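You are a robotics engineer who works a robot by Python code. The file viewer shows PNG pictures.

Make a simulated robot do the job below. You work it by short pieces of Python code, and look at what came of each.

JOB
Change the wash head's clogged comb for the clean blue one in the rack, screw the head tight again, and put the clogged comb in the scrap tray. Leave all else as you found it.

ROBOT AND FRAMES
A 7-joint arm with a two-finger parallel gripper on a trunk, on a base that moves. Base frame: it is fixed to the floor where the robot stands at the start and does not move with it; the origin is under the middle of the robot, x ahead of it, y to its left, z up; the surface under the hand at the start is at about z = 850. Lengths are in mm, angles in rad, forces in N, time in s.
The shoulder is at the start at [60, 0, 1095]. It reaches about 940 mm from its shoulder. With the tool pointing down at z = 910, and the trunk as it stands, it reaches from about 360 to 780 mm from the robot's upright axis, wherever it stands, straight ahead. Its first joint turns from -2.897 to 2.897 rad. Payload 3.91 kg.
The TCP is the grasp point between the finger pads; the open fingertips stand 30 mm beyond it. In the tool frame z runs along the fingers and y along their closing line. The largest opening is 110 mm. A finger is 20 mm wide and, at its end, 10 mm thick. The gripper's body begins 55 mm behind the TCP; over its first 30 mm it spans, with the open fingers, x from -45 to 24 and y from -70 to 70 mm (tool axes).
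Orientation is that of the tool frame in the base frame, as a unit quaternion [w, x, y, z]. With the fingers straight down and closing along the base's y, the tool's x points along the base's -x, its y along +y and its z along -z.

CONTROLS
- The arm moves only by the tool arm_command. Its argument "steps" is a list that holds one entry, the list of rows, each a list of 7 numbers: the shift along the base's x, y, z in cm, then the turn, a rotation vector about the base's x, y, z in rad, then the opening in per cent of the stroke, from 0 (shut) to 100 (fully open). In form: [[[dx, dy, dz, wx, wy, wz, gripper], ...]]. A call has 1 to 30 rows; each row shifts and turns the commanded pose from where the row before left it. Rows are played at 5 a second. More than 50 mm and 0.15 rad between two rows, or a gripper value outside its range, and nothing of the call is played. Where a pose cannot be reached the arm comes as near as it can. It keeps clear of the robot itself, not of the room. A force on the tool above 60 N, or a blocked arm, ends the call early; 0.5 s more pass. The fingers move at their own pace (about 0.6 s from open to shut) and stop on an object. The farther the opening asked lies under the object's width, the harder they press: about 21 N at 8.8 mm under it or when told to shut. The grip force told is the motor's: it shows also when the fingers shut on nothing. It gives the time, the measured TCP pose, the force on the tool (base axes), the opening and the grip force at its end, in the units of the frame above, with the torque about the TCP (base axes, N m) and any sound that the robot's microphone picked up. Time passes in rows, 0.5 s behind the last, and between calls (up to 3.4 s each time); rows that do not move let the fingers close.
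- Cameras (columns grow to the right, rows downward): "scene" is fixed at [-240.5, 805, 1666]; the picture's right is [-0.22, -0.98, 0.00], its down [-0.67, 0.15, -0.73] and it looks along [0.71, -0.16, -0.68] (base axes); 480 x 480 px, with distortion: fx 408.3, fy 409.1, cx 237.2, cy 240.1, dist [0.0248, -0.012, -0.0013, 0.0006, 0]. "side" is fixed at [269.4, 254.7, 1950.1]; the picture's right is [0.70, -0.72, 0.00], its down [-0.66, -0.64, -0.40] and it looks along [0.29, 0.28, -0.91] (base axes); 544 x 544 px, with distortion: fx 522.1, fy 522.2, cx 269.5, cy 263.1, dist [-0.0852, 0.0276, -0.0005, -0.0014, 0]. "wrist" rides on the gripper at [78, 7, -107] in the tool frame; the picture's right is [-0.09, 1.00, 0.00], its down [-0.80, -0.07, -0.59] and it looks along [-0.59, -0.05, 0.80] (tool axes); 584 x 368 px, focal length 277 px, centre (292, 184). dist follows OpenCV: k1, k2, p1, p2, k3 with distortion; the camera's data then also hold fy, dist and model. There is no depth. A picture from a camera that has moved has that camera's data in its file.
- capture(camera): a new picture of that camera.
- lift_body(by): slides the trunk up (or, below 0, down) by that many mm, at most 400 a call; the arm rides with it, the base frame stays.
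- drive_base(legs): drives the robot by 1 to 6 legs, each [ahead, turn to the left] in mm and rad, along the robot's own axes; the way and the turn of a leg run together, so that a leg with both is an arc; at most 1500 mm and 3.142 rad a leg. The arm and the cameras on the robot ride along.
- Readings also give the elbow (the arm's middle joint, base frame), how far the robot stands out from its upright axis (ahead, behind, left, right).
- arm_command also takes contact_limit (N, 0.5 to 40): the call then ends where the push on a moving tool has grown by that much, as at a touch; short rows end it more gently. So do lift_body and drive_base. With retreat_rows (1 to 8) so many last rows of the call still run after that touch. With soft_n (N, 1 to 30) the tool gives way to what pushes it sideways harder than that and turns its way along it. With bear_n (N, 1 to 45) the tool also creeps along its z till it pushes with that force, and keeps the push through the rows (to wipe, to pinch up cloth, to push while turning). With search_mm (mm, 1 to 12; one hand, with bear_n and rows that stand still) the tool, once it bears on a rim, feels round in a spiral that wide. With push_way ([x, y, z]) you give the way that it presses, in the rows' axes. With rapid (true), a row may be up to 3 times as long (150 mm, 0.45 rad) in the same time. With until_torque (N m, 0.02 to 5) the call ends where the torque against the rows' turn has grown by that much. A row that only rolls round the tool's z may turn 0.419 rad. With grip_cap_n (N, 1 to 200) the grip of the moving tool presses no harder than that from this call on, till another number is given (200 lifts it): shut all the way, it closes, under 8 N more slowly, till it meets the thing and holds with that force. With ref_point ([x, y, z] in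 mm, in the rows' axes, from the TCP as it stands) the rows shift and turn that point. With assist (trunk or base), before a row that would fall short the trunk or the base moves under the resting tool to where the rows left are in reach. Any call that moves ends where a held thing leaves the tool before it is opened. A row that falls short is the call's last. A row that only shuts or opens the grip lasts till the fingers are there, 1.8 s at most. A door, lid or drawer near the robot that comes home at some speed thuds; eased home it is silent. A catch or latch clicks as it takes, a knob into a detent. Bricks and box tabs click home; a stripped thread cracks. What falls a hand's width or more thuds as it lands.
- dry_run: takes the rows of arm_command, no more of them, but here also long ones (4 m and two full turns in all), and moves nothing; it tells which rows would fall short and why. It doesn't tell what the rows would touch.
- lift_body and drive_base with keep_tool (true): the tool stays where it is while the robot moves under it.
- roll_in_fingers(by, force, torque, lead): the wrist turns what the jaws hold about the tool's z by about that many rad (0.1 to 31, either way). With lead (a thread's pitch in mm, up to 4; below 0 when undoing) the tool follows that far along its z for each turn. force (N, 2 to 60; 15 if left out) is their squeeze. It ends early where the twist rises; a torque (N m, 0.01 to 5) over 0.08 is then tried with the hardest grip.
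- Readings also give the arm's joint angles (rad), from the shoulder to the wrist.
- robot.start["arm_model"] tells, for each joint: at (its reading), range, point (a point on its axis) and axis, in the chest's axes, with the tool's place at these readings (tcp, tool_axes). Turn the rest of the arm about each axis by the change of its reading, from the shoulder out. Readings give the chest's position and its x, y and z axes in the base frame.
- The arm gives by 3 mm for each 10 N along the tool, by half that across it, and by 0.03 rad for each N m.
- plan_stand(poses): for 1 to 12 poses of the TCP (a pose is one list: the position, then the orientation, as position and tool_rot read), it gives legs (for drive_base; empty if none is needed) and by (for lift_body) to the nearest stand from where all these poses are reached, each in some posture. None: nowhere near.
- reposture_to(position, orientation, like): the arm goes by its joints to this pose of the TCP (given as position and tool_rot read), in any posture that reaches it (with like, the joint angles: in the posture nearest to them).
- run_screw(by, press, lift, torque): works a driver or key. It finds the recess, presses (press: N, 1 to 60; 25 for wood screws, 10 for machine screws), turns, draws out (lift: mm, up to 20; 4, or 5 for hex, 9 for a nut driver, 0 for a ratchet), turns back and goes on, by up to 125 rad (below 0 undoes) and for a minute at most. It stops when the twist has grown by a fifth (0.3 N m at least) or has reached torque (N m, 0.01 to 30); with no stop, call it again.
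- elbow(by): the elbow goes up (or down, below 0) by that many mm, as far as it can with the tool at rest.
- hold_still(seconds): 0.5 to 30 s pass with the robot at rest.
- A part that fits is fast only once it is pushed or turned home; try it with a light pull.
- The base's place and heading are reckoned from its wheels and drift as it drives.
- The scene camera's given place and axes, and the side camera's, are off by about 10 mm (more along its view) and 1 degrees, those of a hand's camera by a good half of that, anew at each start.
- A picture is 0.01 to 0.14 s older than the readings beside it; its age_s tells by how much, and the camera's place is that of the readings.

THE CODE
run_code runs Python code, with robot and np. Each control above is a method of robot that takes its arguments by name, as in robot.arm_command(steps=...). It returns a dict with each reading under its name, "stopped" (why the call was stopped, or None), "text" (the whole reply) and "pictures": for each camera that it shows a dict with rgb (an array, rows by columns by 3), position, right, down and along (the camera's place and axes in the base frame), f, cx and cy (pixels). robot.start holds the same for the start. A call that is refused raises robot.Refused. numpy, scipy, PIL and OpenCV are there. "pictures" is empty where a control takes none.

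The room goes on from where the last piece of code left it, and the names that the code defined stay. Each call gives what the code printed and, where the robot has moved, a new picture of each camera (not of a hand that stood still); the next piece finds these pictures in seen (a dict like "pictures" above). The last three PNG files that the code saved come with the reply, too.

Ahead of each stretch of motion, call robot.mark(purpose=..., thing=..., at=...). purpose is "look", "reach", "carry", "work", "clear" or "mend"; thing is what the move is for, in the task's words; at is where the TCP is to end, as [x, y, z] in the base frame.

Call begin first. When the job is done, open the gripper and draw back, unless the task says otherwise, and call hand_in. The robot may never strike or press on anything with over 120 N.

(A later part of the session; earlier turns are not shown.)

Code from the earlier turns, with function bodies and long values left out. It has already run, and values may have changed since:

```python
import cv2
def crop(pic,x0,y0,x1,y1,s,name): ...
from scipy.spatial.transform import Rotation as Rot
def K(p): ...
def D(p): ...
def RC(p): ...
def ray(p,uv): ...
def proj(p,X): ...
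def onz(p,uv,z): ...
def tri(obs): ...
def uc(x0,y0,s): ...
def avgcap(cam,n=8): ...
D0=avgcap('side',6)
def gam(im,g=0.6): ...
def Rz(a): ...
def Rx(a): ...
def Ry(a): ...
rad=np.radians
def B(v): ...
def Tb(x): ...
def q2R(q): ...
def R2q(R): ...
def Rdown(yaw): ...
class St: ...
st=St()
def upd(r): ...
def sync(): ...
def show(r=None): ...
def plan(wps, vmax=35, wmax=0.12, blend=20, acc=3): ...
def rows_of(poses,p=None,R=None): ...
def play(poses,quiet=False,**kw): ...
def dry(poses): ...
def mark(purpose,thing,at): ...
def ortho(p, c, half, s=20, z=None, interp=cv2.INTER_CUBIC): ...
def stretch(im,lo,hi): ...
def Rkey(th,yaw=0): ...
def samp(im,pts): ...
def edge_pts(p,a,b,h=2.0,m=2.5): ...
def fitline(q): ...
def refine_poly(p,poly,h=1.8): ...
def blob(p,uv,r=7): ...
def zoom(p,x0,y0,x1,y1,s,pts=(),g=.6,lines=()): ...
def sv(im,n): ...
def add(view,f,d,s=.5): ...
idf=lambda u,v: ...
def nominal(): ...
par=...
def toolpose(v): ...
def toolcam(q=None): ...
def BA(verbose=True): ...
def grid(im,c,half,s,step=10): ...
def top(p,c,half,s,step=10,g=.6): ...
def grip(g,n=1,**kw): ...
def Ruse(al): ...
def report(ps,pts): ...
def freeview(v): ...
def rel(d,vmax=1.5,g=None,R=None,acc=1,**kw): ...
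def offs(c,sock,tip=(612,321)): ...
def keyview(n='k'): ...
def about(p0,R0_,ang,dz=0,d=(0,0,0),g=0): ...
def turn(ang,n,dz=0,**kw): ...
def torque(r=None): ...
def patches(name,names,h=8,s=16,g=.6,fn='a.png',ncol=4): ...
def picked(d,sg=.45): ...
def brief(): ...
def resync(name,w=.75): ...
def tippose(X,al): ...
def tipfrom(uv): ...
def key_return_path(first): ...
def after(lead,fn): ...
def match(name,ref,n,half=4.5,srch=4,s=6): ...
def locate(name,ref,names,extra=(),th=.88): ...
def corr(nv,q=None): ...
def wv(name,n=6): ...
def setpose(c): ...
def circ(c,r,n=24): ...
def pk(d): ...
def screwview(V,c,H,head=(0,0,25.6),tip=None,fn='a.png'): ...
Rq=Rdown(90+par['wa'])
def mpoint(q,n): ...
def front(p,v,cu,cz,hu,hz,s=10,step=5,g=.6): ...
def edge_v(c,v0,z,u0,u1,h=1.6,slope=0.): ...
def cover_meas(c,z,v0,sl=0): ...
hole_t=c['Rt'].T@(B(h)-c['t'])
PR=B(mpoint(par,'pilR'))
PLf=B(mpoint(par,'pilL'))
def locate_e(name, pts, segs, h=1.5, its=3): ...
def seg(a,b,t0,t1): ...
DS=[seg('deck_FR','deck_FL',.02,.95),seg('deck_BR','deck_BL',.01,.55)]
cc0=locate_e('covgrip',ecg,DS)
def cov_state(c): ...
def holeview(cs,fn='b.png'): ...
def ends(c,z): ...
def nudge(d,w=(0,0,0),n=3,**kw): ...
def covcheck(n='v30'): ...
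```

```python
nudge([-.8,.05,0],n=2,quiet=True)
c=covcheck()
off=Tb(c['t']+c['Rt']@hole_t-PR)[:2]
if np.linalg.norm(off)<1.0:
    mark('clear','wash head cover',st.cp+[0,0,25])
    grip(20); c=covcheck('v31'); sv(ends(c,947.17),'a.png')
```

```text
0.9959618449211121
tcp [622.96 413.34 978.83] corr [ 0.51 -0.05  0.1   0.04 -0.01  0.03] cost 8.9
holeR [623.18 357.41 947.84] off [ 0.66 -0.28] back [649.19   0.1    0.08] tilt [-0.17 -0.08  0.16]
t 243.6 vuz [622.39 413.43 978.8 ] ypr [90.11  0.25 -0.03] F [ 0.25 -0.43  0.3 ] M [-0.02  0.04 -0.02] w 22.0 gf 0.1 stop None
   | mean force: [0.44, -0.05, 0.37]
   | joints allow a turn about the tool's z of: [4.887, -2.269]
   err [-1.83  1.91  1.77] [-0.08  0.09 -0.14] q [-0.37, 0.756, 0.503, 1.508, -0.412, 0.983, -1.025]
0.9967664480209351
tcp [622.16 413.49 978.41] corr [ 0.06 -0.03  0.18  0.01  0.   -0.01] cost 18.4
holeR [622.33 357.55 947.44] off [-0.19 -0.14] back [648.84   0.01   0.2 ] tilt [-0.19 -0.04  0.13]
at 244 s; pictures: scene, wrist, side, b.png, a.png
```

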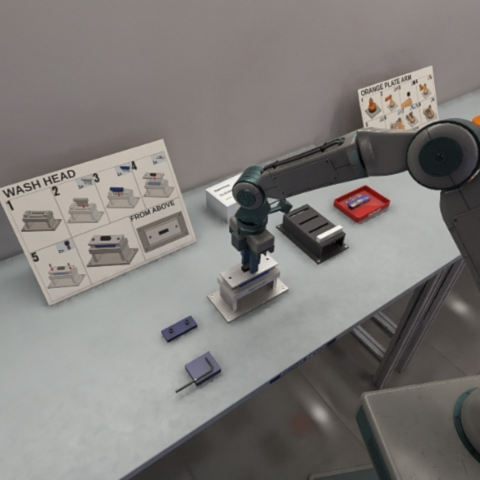

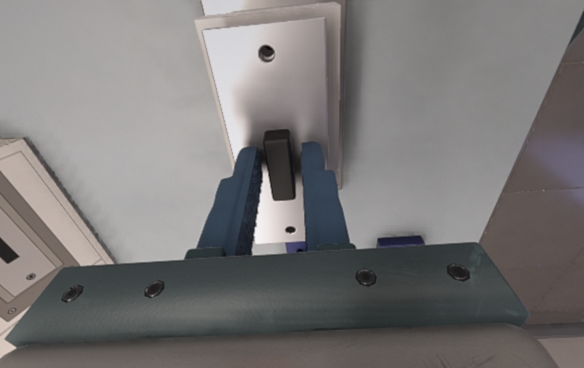

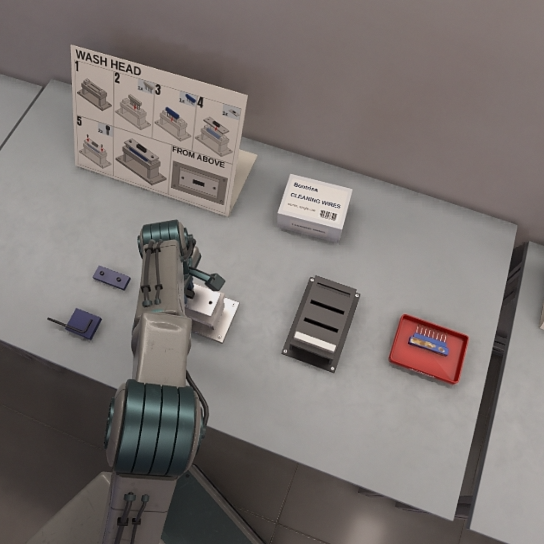

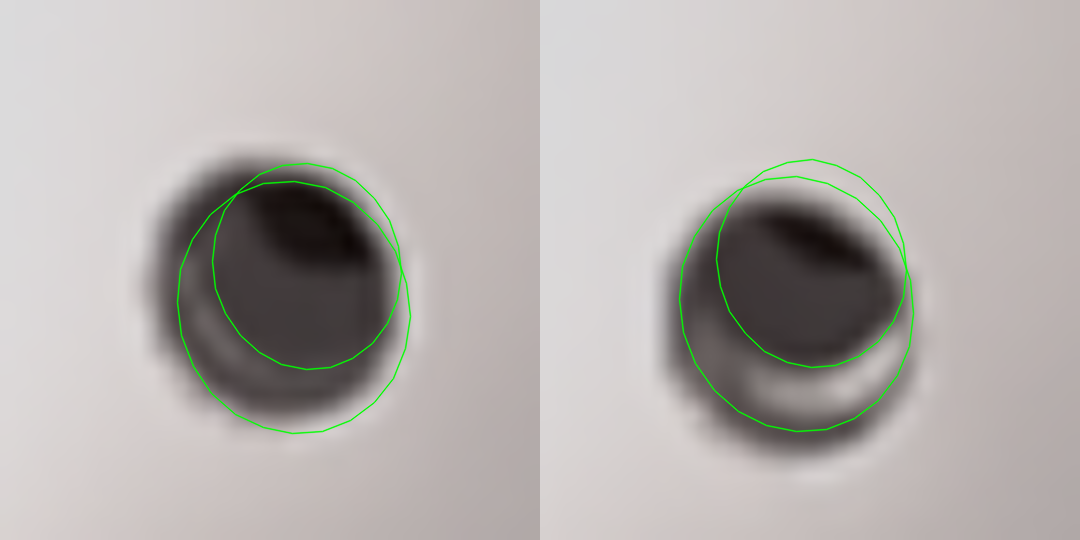

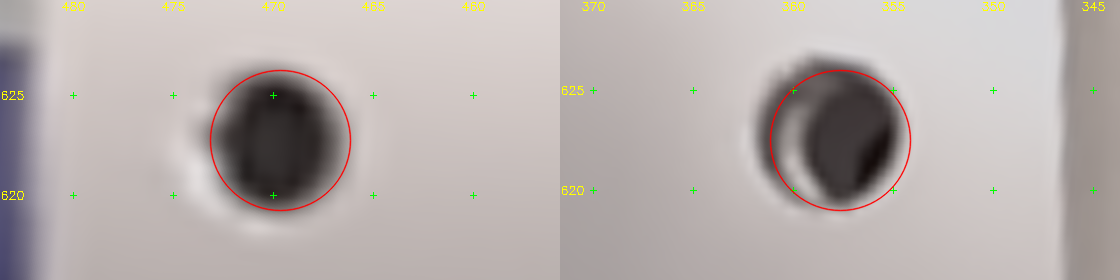

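```python
st.cp=B([622.6,413.4,978.3]); st.cR=Rq.copy()
HL=B(mpoint(par,'holeL')); HR=B(mpoint(par,'holeR'))
tg=HL+[0,0,41]
ps=after([(st.cp+[0,0,3],st.cR,20),(st.cp+[0,0,11],st.cR,20)],lambda:plan([(st.cp+[0,0,20],Rq,20),(B([623,540,1005]),Rq,17),(tg+[0,0,30],Rq,17),(tg,Rq,17)],blend=14))
mark('reach','first screw',HL+[0,0,32])
play(ps)
V=wv('v32',16); c=locate('v32','v15',['holeR','hol_FR','hol_BR','blk_BR','blk_FR','blk_BL','blk_BL0','blk_BR0'],th=.8); print(c['Rt'].T@(HL-c['t']))
def headview(c,H,z,fn='a.png'):
    X=Tb(H); X[2]=z; cs=dict(c); cs['rgbf']=c['rgbf']*2.2; im=top(cs,X,(9,12),36,5,g=.7); cv2.circle(im,(432,324),170,(255,0,0),1,cv2.LINE_AA); cv2.circle(im,(432,324),115,(255,0,0),1,cv2.LINE_AA); sv(im,fn)
headview(c,HL,868.2)
```

```text
t 247.1 vuz [625.06 636.03 902.3 ] ypr [89.96  0.25 -0.03] F [ 0.32 -0.03  0.2 ] M [ 0.01 -0.   -0.01] w 19.2 gf 0.1 stop None
   | joints allow a turn about the tool's z of: [4.363, -2.443]
   err [ 2.09  0.06 -0.39] [-0.25 -0.03  0.07] q [-0.81, 1.098, 0.452, 1.042, -0.457, 1.091, -0.759]
located ['hol_FR', 'hol_BR', 'blk_BR', 'blk_BL', 'blk_BL0', 'blk_BR0'] rms 0.13 tcp [624.03 637.06 901.31] corr [-0.17  1.13 -0.16 -0.03 -0.04  0.07]
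[ 0.99  1.11 39.62]
at 247 s; pictures: scene, wrist, side, a.png
```

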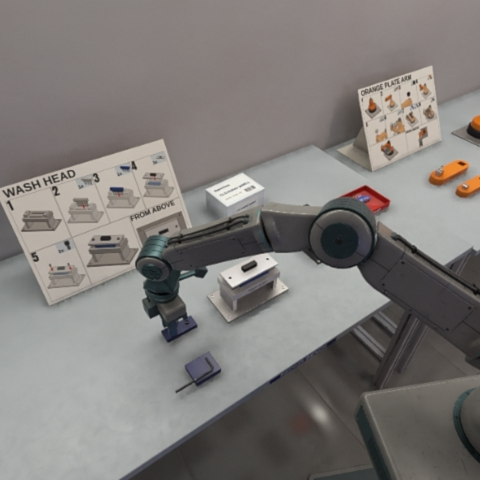

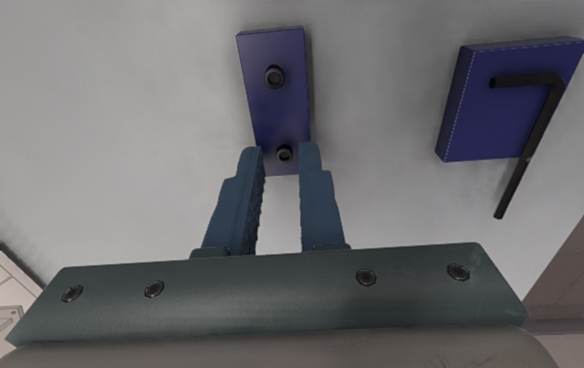

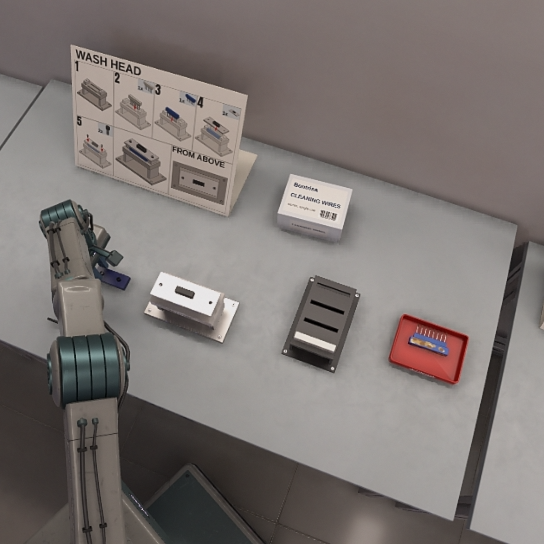

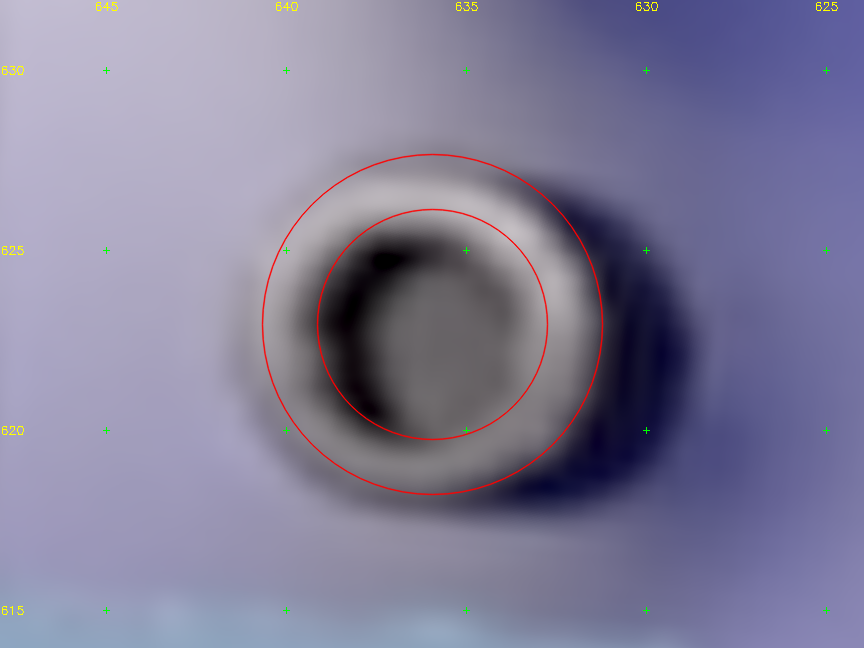

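```python
def fuse(c,w=.55):
    st.cp=st.cp+w*(c['t']-st.cp); st.cR=Rot.from_matrix([c['Rt'],st.cR]).mean([1,2]).as_matrix()
fuse(c)
play(plan([(B([622.6,636.3,893.6]),Rq,17)],vmax=3,acc=2),contact_limit=5,quiet=True); print(st.r['stopped'])
grip(0)
V=wv('k',10); c=locate('k','v32',['hol_FR','hol_BR','blk_BR','blk_BL','blk_BL0','blk_BR0'],th=.8); fuse(c,.35)
CL=B([622.75,470.2,par['cz']]); tg=CL+[0,0,47]
ps=after([(st.cp+[0,0,z],st.cR,0) for z in (1.5,5,10,17)],lambda:plan([(st.cp+[0,0,40],Rq,0),(B([623,565,1018]),Rq,0),(tg+[0,0,22],Rq,0),(tg,Rq,0)],blend=12,acc=2.5))
mark('carry','first screw into the left hole',CL+[0,0,37])
play(ps)
V=wv('v33',16); c=corr('v33')
patches('v33',['deck_FL','deck_BL','cov_BL','blk_BR','hol_BR','base_FL','blk_FR','hol_FR'],h=13,s=11,fn='b.png')
screwview(V,c,CL,(0,0,25.2))
```

```text
None
t 249.1 vuz [623.19 635.75 891.6 ] ypr [89.96  0.19 -0.13] F [0.43 0.25 0.6 ] M [0.01 0.01 0.  ] w 8.6 gf 21.2 stop None
   | mean force: [0.43, 0.18, 0.52]
   | joints allow a turn about the tool's z of: [4.363, -2.443]
   err [ 0.59 -0.55 -2.  ] [-0.19 -0.13  0.07] q [-0.812, 1.105, 0.449, 1.056, -0.461, 1.07, -0.754]
located ['hol_FR', 'hol_BR', 'blk_BR', 'blk_BL', 'blk_BL0', 'blk_BR0'] rms 0.17 tcp [621.87 636.23 892.02] corr [ 0.22 -0.45  0.33 -0.12  0.09  0.01]
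t 252.3 vuz [623.05 467.81 994.5 ] ypr [89.96  0.25 -0.03] F [ 0.59 -0.91 -0.4 ] M [0.02 0.   0.01] w 8.6 gf 20.9 stop None
   | joints allow a turn about the tool's z of: [4.887, -2.443]
   err [ 0.3  -2.39  0.33] [-0.25 -0.03  0.07] q [-0.48, 0.775, 0.49, 1.415, -0.393, 1.047, -0.962]
at 252 s; pictures: scene, wrist, side, b.png, a.png
```

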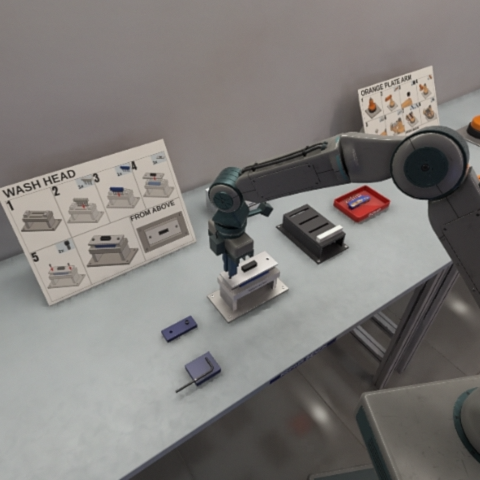

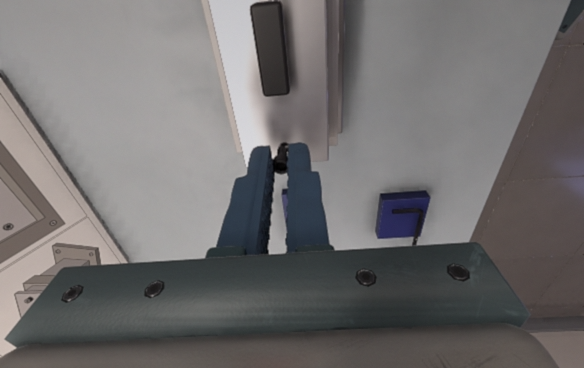

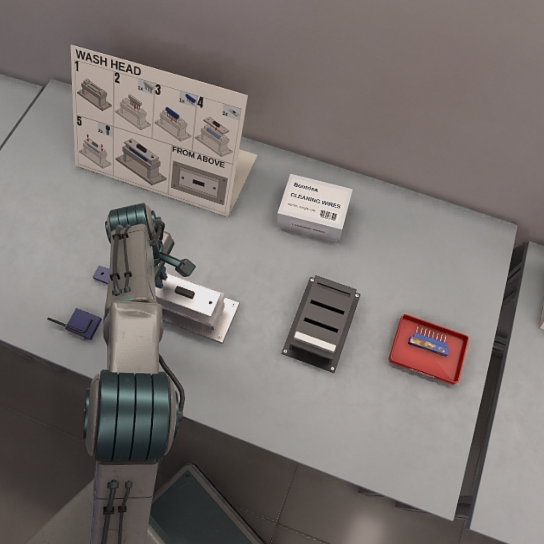

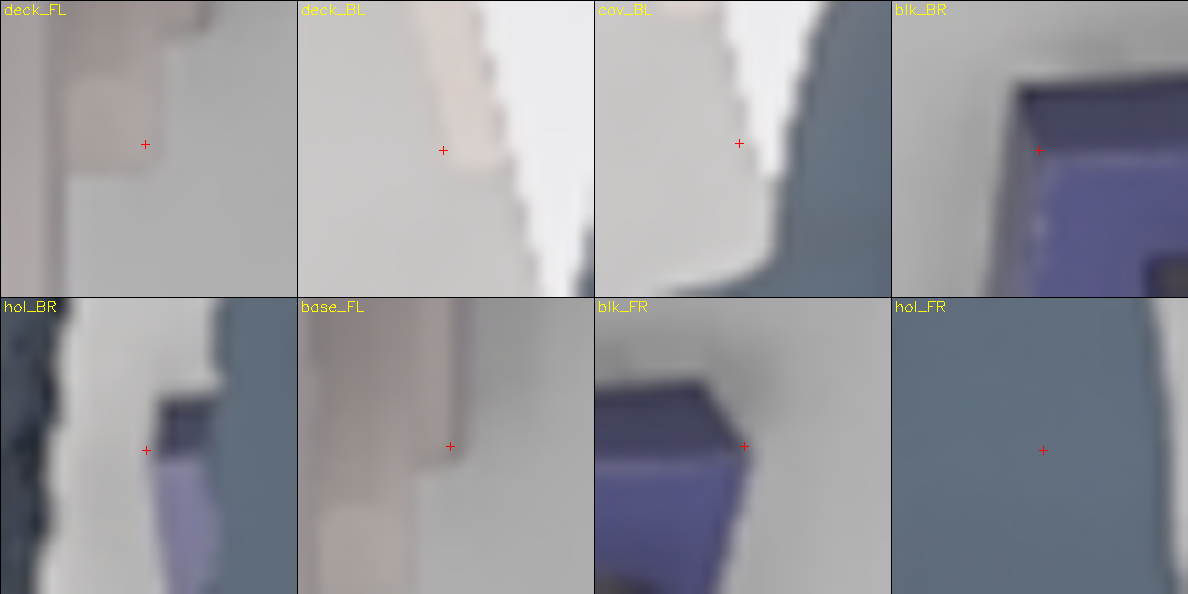

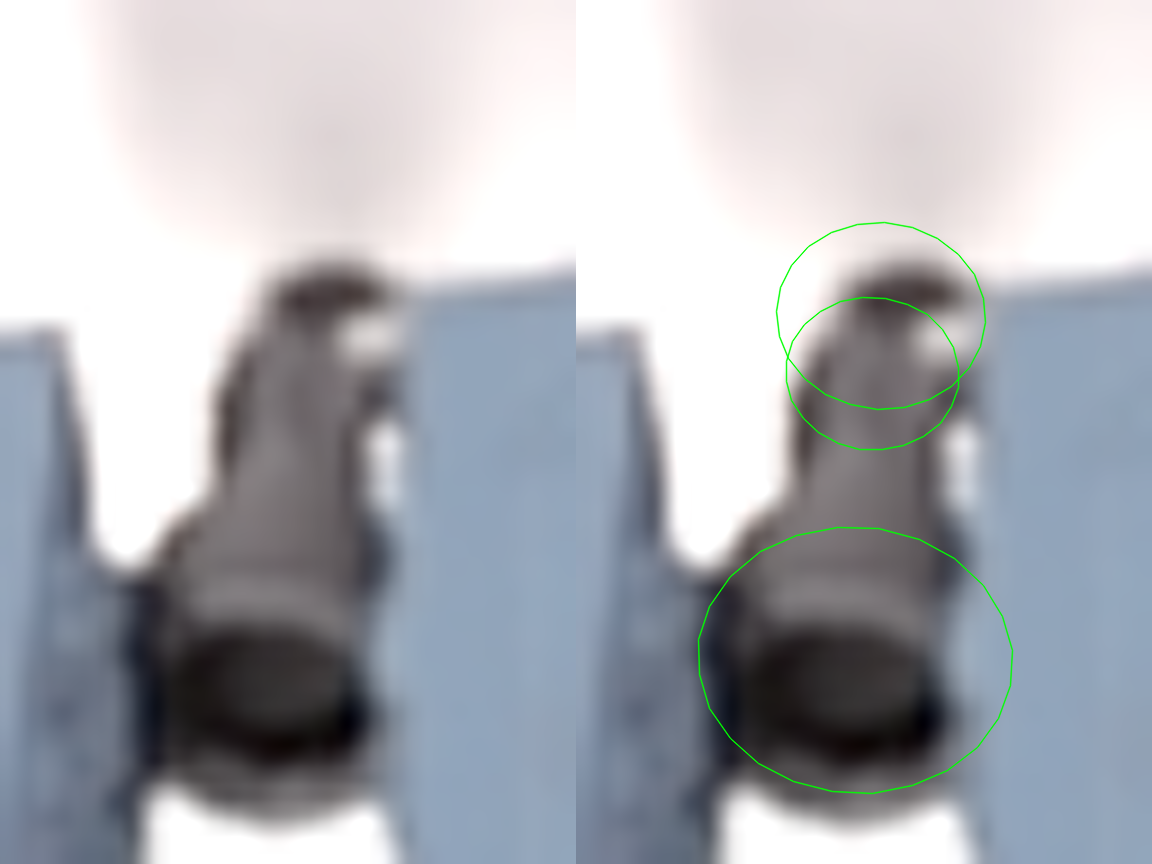

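```python
DSL=[seg('deck_FR','deck_FL',.42,.97),seg('deck_BR','deck_BL',.42,.97)]
c=locate_e('v33',pk({'deck_FL':(157,172),'deck_BL':(453,171),'blk_BR':(1046,156),'hol_BR':(151,459),'base_FL':(462,464),'blk_FR':(755,455)}),DSL)
print(c['Rt'].T@(CL-c['t']),Tb(c['t']-st.cp))
head=np.array([-.2,0,23.6]); stip=np.array([-.2,0,41.6])
def screwview(V,c,H,head,tip,fn='a.png',k=1.2):
    tc=toolcam(); L=[proj(tc,circ(head,4.8)),proj(tc,circ(tip,2.9)),proj(c,circ(H,3.5))]
    Vs=dict(V); Vs['rgbf']=V['rgbf']*k
    sv(np.hstack([zoom(Vs,266,132,298,180,18,g=.6),zoom(Vs,266,132,298,180,18,g=.6,lines=L)]),fn)
screwview(V,c,CL,head,stip)
sv(top(c,(623,455,par['cz']),(32,35),14,5,g=.9),'b.png')
```

```text
tcp [623.49 468.36 994.47] corr [ 0.76 -1.2  -1.27  0.17  0.01  0.03] cost 27.6
[-1.81  0.79 47.3 ] [ 0.74 -1.84  0.3 ]
at 252 s; pictures: a.png, b.png
```

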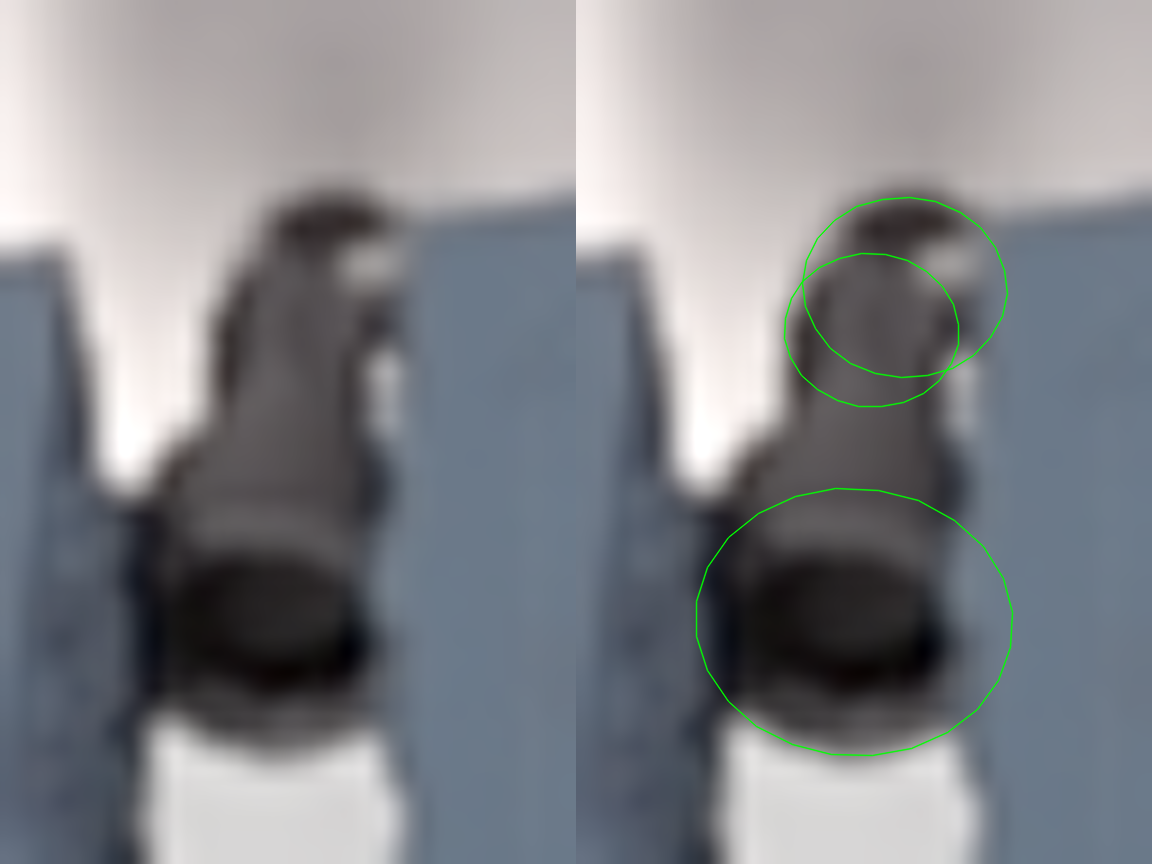

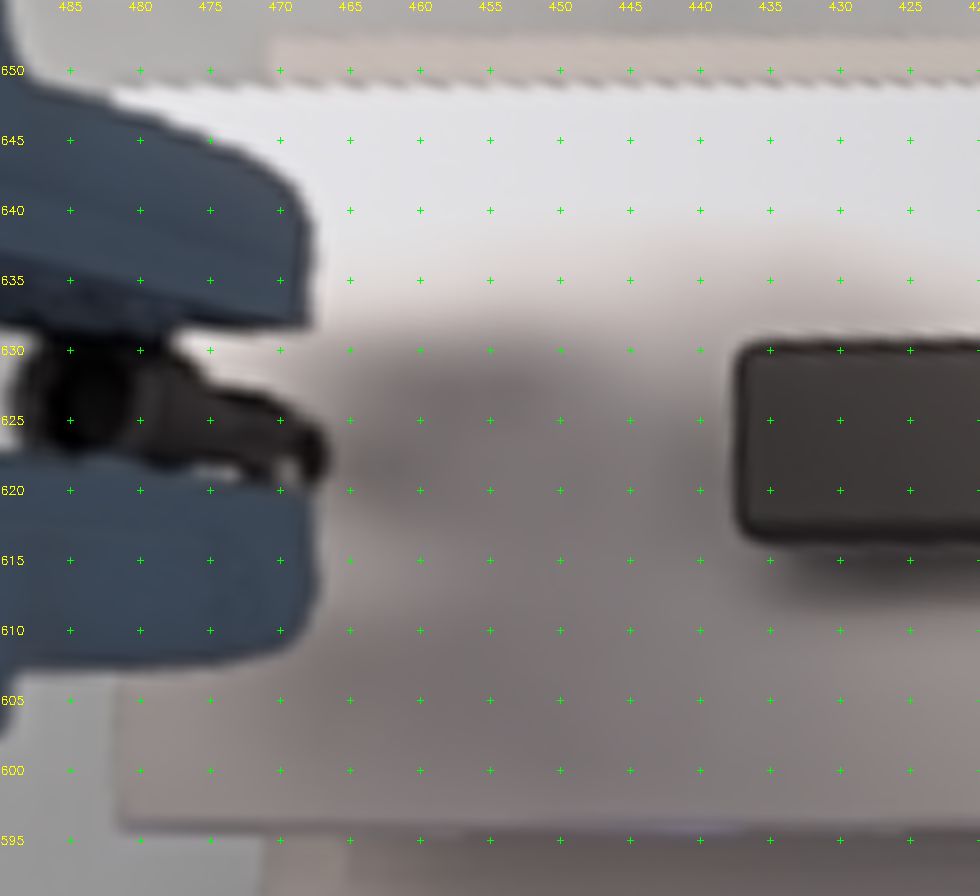

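```python
fuse(c,.65)
aim=B([622.75,470.0,0])-np.r_[(Rq@stip)[:2],0]
ps=[(np.r_[aim[:2],z],Rq,0) for z in(993,991.5,990.2,989.2,988.2,987,985.7,984.4,983.3,982.3,981.3,980.3,979.4,978.6)]
play(ps,contact_limit=3.5)
def scheck(n,ref='v33',H=None,segs=None,names=('deck_FL','blk_BR','blk_FR','base_FL')):
    V=wv(n,12); pts=[(k,uv) for k in names for uv,sc in[match(n,ref,k,half=4,srch=5)] if sc>.8]; print([k for k,_ in pts])
    c=locate_e(n,pts,segs or DSL); print('tip',Tb(c['t']+c['Rt']@stip)); screwview(V,c,CL if H is None else H,head,stip); return c
c=scheck('v34')
```

```text
t 255.6 vuz [622.38 469.29 981.2 ] ypr [89.96  0.25 -0.03] F [ 0.32 -0.03  0.4 ] M [-0.04  0.02 -0.01] w 8.5 gf 21.6 stop stopped in row 14: the force on the tool changed by as much as was asked; the commanded pose now lies on the row's line, as far along as the tool got
   | joints allow a turn about the tool's z of: [4.887, -2.443]
   | stopped in row 14: the force on the tool changed by as much as was asked; the commanded pose now lies on the row's line, as far along as the tool got
   err [0. 0. 0.] [0. 0. 0.] q [-0.487, 0.787, 0.485, 1.426, -0.4, 1.025, -0.953]
['deck_FL', 'blk_BR', 'blk_FR', 'base_FL']
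tcp [622.22 470.93 983.08] corr [ 0.35  0.04  0.6  -0.06 -0.04  0.08] cost 22.2
tip [622.31 471.07 941.48]
at 256 s; pictures: scene, wrist, side, a.png
```

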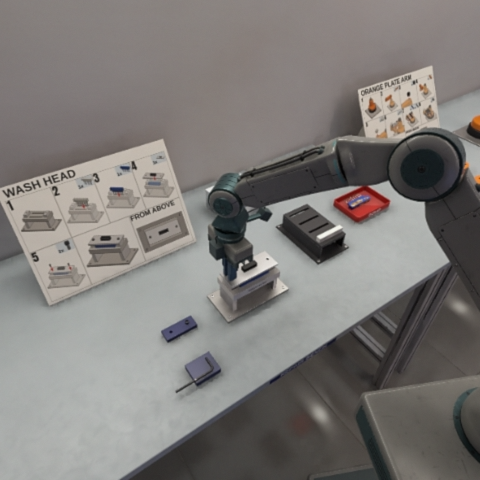

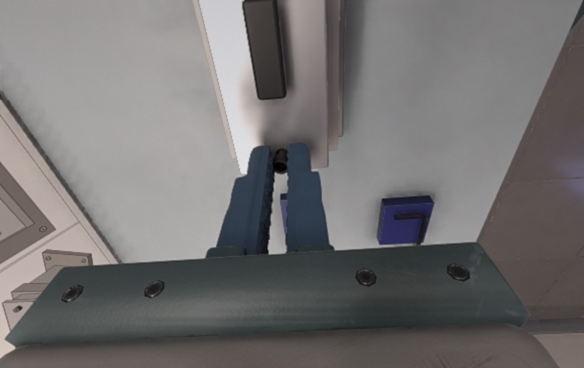

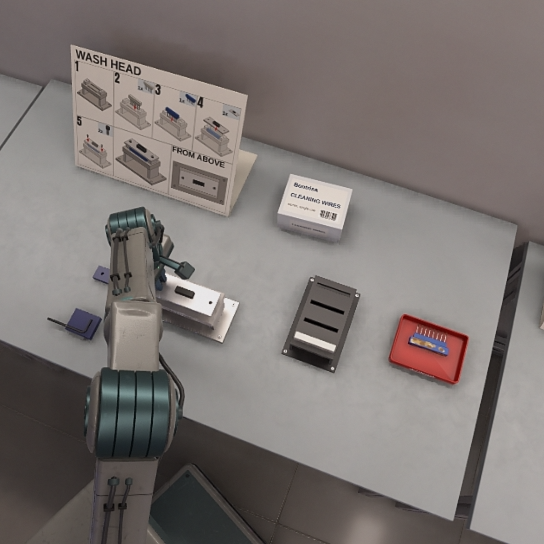

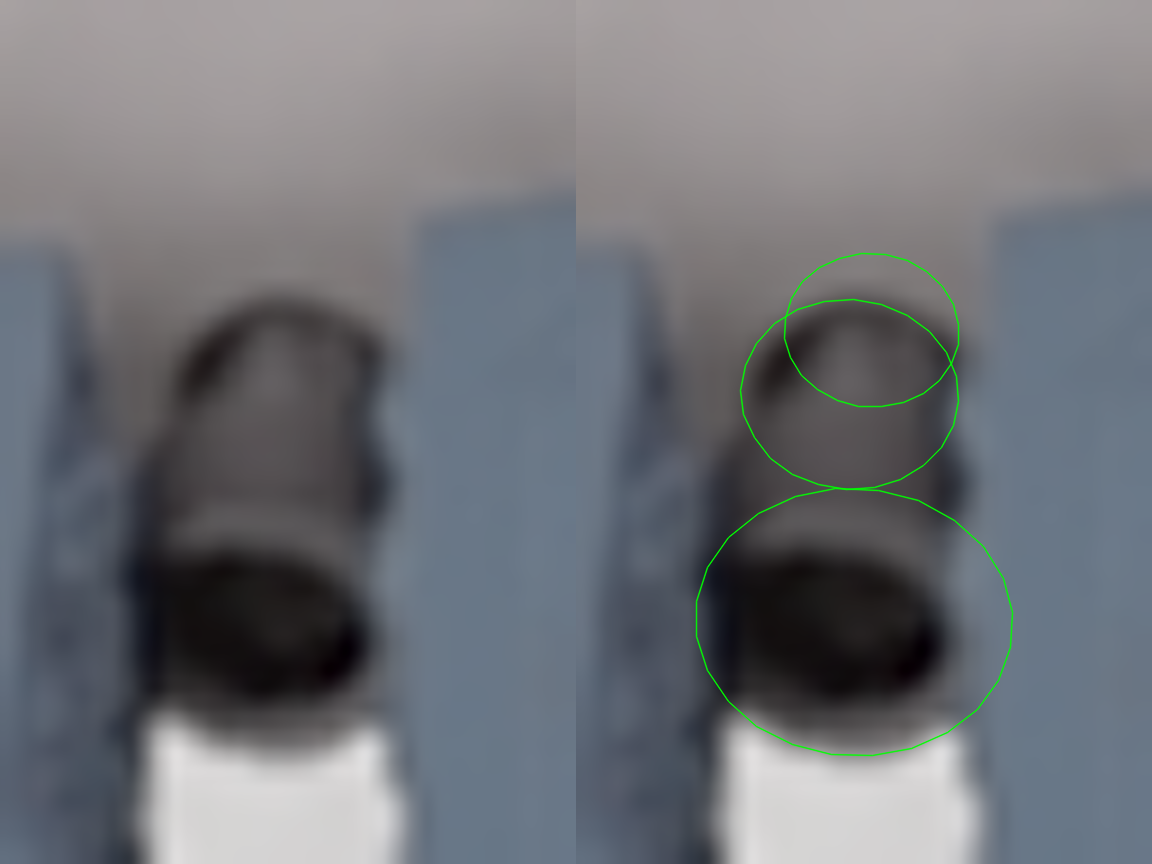

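```python
setpose(c); p0=st.cp.copy(); d=B([.45,-1.2,0])
ps=[(p0+d*k+[0,0,z],st.cR,0) for k,z in((.5,-.3),(1,-.7),(1,-1.3),(1,-2),(1,-2.7),(1,-3.4),(1,-4))]
play(ps,contact_limit=5)
c=scheck('v34')
```

```text
t 257.4 vuz [621.85 470.07 978.9 ] ypr [90.21 -0.06 -0.51] F [1.86 2.03 1.1 ] M [ 0.06 -0.05 -0.01] w 8.5 gf 21.2 stop stopped in row 6: the force on the tool changed by as much as was asked; the commanded pose now lies on the row's line, as far along as the tool got
   | joints allow a turn about the tool's z of: [4.887, -2.443]
   | stopped in row 6: the force on the tool changed by as much as was asked; the commanded pose now lies on the row's line, as far along as the tool got
   err [0. 0. 0.] [0. 0. 0.] q [-0.485, 0.787, 0.483, 1.435, -0.403, 1.011, -0.951]
['deck_FL', 'blk_BR', 'blk_FR', 'base_FL']
tcp [622.73 469.94 979.63] corr [ 0.12 -0.27 -0.46  0.01 -0.01  0.11] cost 18.3
tip [622.97 470.12 938.04]
at 257 s; pictures: scene, wrist, side, a.png
```

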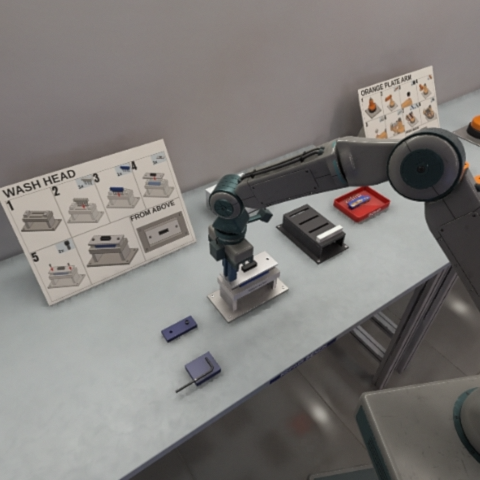

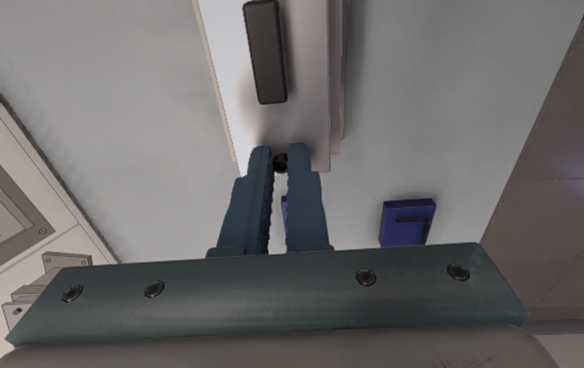

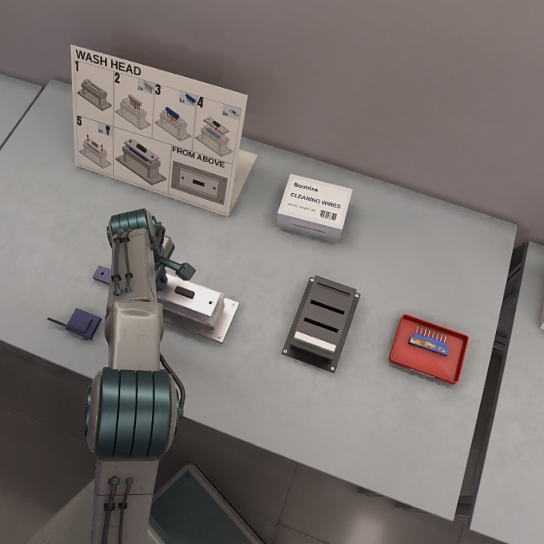

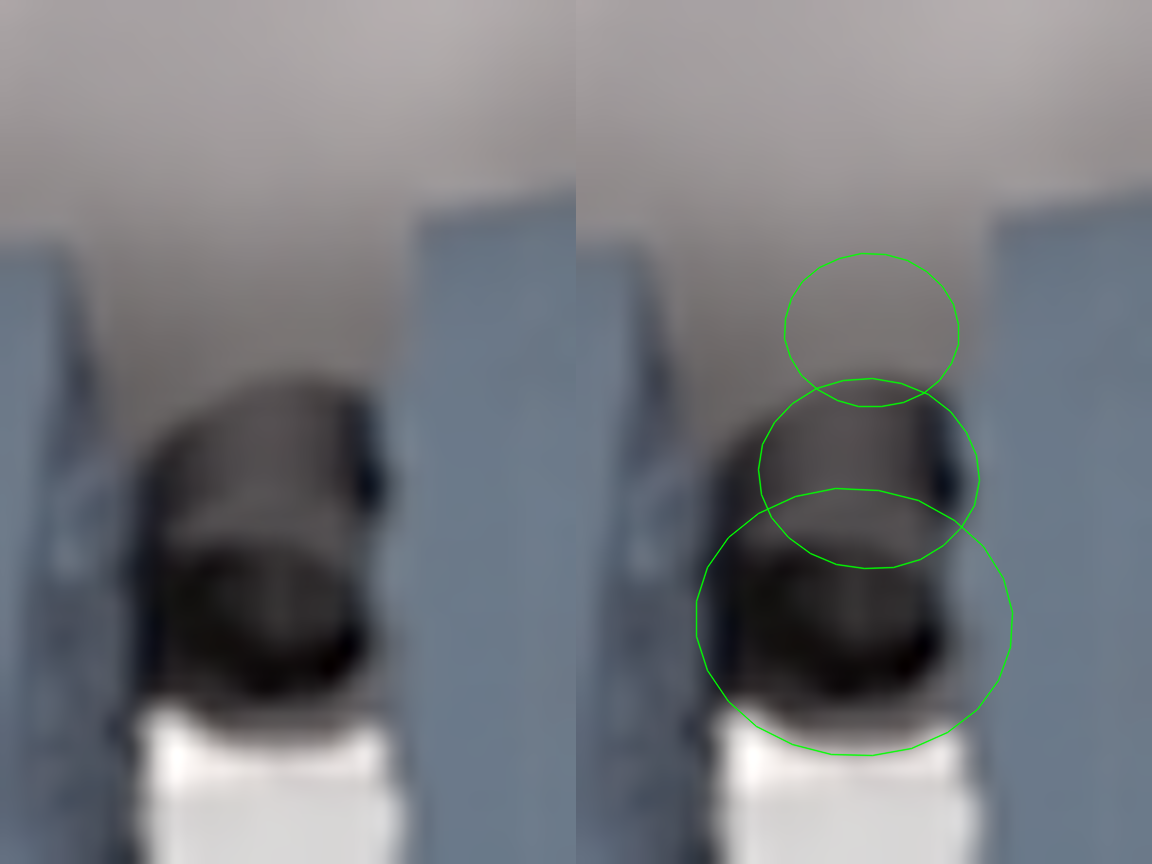

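```python
mark('work','screw in the left screw',PLf+[0,0,37])
setpose(c); play([(st.cp+B([.1,.1,-.7]),st.cR,0)])
r=upd(robot.roll_in_fingers(by=6.6,force=15,lead=1)); show(r); print(r['joint angles']); sync()
V=wv('v35',12); c=corr('v35')
sv(zoom(V,235,120,325,200,10,pts=proj(toolcam(),[[0,0,23.6],[0,0,30]])),'a.png')
```

```text
t 257.6 vuz [621.85 470.07 978.9 ] ypr [90.21 -0.06 -0.51] F [ 1.96  1.77 -0.1 ] M [ 0.03 -0.05 -0.05] w 8.5 gf 21.0 stop None
   | joints allow a turn about the tool's z of: [4.887, -2.443]
   err [-0.98  0.02 -0.03] [ 0.09 -0.18  0.06] q [-0.485, 0.787, 0.483, 1.435, -0.403, 1.011, -0.951]
t 269.9 vuz [623.14 471.04 978.6 ] ypr [-108.19    0.07    0.25] F [-0.6   0.37  0.1 ] M [-0.03  0.03  0.02] w 15.9 gf 0.0 stop None
   | mean force: [0.07, -0.32, 0.36]
   | fingers rolled: 6.597
   | strokes: 3
[-0.986, 0.764, -0.316, 1.428, 0.262, 0.99, 2.058]
at 270 s; pictures: scene, wrist, side, a.png
```

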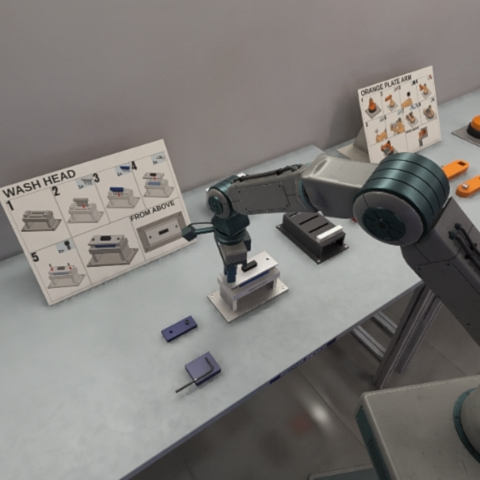

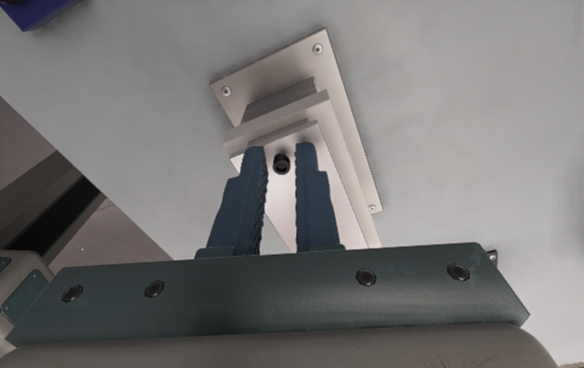

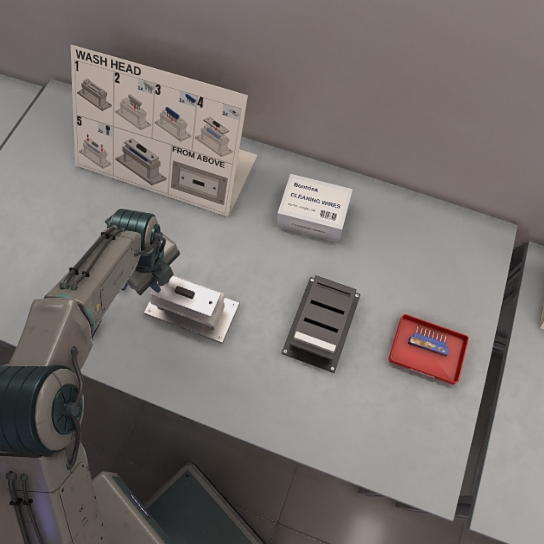

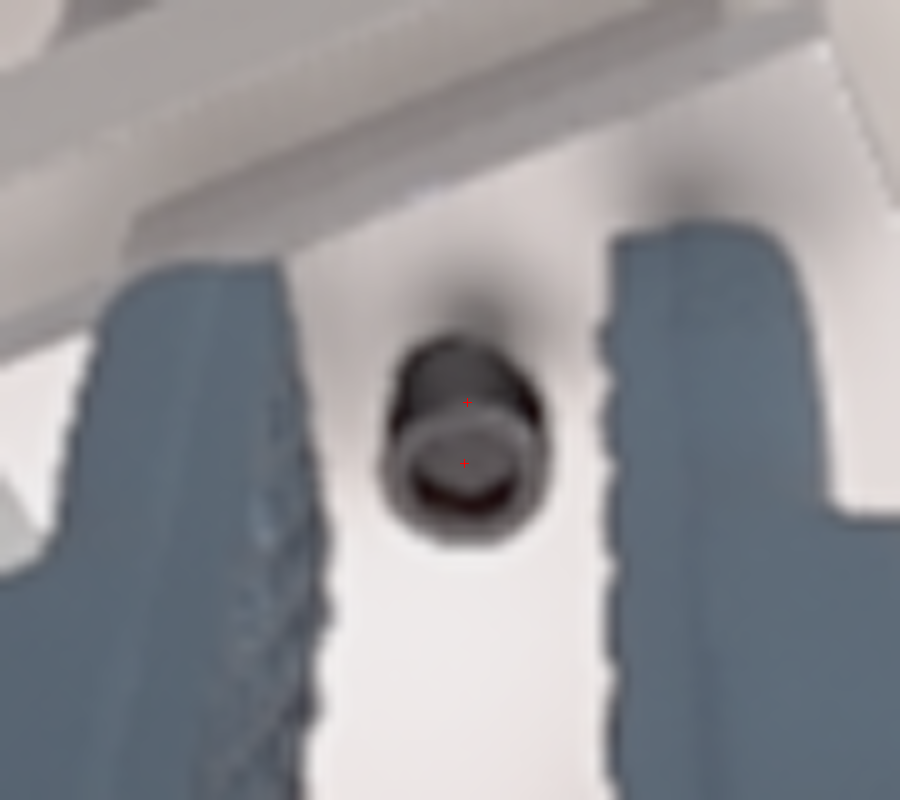

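```python
patches('v35',['bolt_FL','bolt_BL','bolt_BR','base_FL','base_BL','deck_FL','deck_BL','cov_BL'],h=13,s=11,fn='b.png')
D2=avgcap('side',12)
sv(np.vstack([top(corr(x),(623,400,947.17),(32,65),8,5,g=1) for x in(D0,D2)]),'a.png')
```

```text
at 270 s; pictures: b.png, a.png
```

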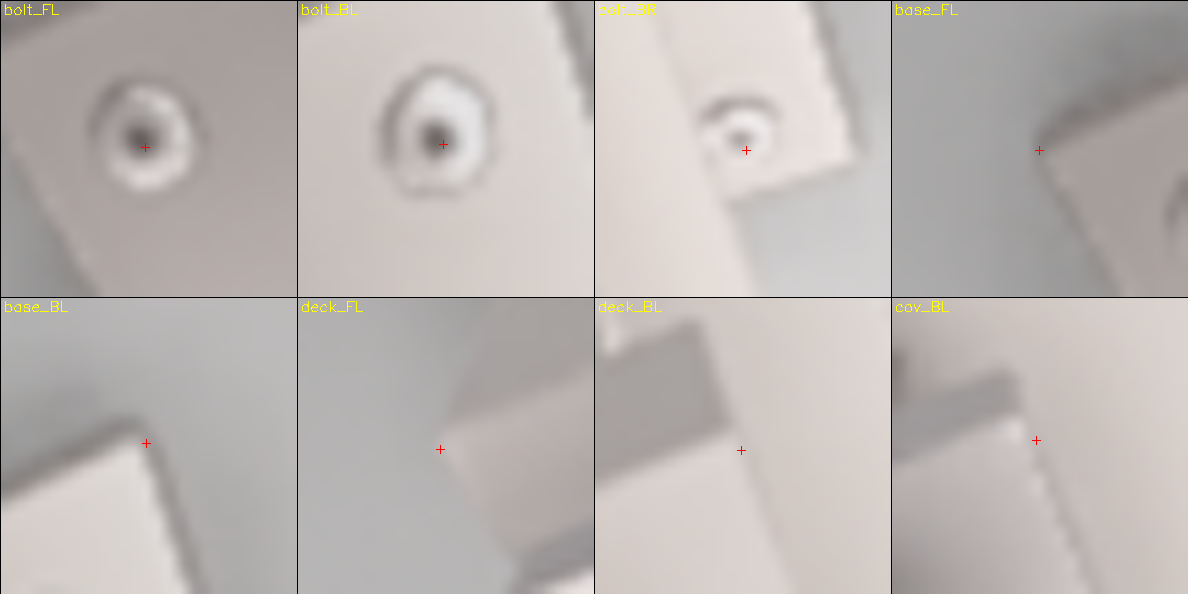

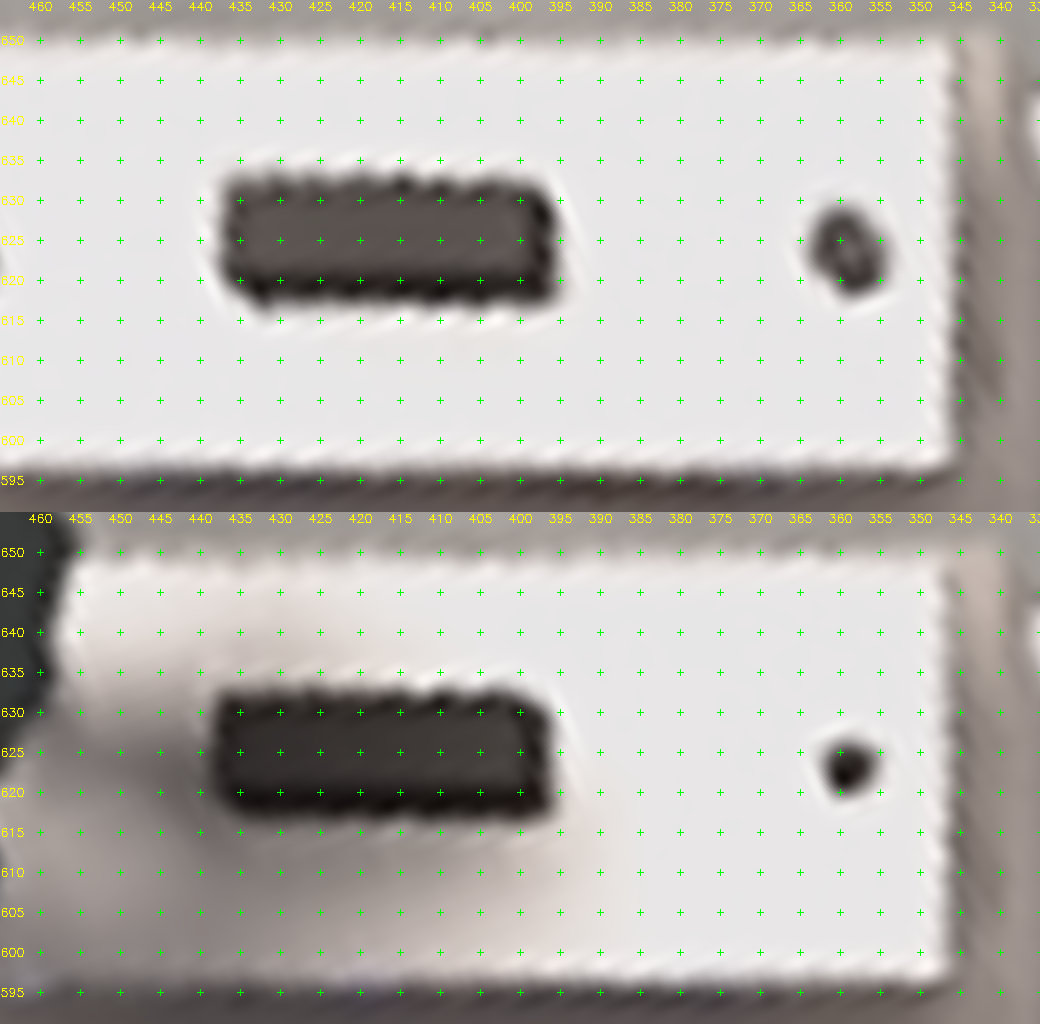

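```python
e=pk({'bolt_FL':(141,138),'bolt_BL':(436,138),'bolt_BR':(742,137),'base_FL':(1037,147),'base_BL':(143,433),'deck_FL':(438,433),'deck_BL':(735,425),'cov_BL':(1021,416)})
c=locate_e('v35',e[:-1],[])
print('cover BL',Tb(onz(c,e[-1][1],par['cz']))-mpoint(par,'cov_BL'))
def axis_z(c,uv,Pp):
    o,d=ray(c,uv); t=((Pp-o)[:2]@d[:2])/(d[:2]@d[:2]); X=o+t*d; return X[2],np.linalg.norm((X-Pp)[:2])
print('head top',axis_z(c,uc(235,120,10)(466,478),PLf))
def shift(a,b,X,half,s=6,srch=3):
    A_=ortho(a,X,half,s); B_=ortho(b,X,(half[0]+srch,half[1]+srch),s); m=cv2.matchTemplate(B_,A_,cv2.TM_CCOEFF_NORMED); _,sc,_,(x,y)=cv2.minMaxLoc(m)
    return np.array([-(y/s-srch),-(x/s-srch),sc])
print(shift(corr(D0),corr(D2),(600,350,947.17),(9,9)),shift(corr(D0),corr(D2),(625,416,947.17),(12,26)))
```

```text
tcp [622.63 469.72 978.26] corr [-0.02 -0.53  1.12  0.03 -0.07 -0.05] cost 17.4
cover BL [-0.32  0.37 -0.  ]
head top (np.float64(956.04849777992), np.float64(0.058014612862188064))
[-0.    0.33  1.  ] [-0.5   1.33  0.89]
at 270 s; pictures: none, as the robot has not moved
```

```python
setpose(c); play([(PLf*[1,1,0]+[0,0,980.8],st.cR,14.4)],quiet=True)
r=upd(robot.roll_in_fingers(by=9.5,force=15,lead=1)); show(r); print(r['joint angles']); sync()
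V=wv('v36',12)
LM=['bolt_FL','bolt_BL','bolt_BR','base_FL','base_BL','deck_FL','deck_BL']
c=locate('v36','v35',LM,th=.8)
sv(zoom(V,235,120,325,200,10,pts=proj(c,[PLf*[1,1,0]+[0,0,z] for z in(956,952.7)])),'a.png')
patches('v36',LM+['cov_BL'],h=13,s=11,fn='b.png')
```

```text
t 291.7 vuz [622.88 469.95 979.8 ] ypr [-112.98   -0.16   -0.49] F [-0.16 -0.37 -0.2 ] M [ 0.02  0.02 -0.03] w 15.4 gf 0.1 stop None
   | mean force: [-0.06, -0.68, 0.1]
   | fingers rolled: 9.495
   | strokes: 4
[-0.99, 0.77, -0.326, 1.417, 0.271, 1.007, 2.133]
located ['bolt_FL', 'bolt_BL', 'bolt_BR', 'base_FL', 'base_BL', 'deck_FL', 'deck_BL'] rms 0.18 tcp [622.69 469.66 979.55] corr [-0.99 -0.2  -0.23  0.05 -0.09 -0.09]
at 292 s; pictures: scene, wrist, side, a.png, b.png
```

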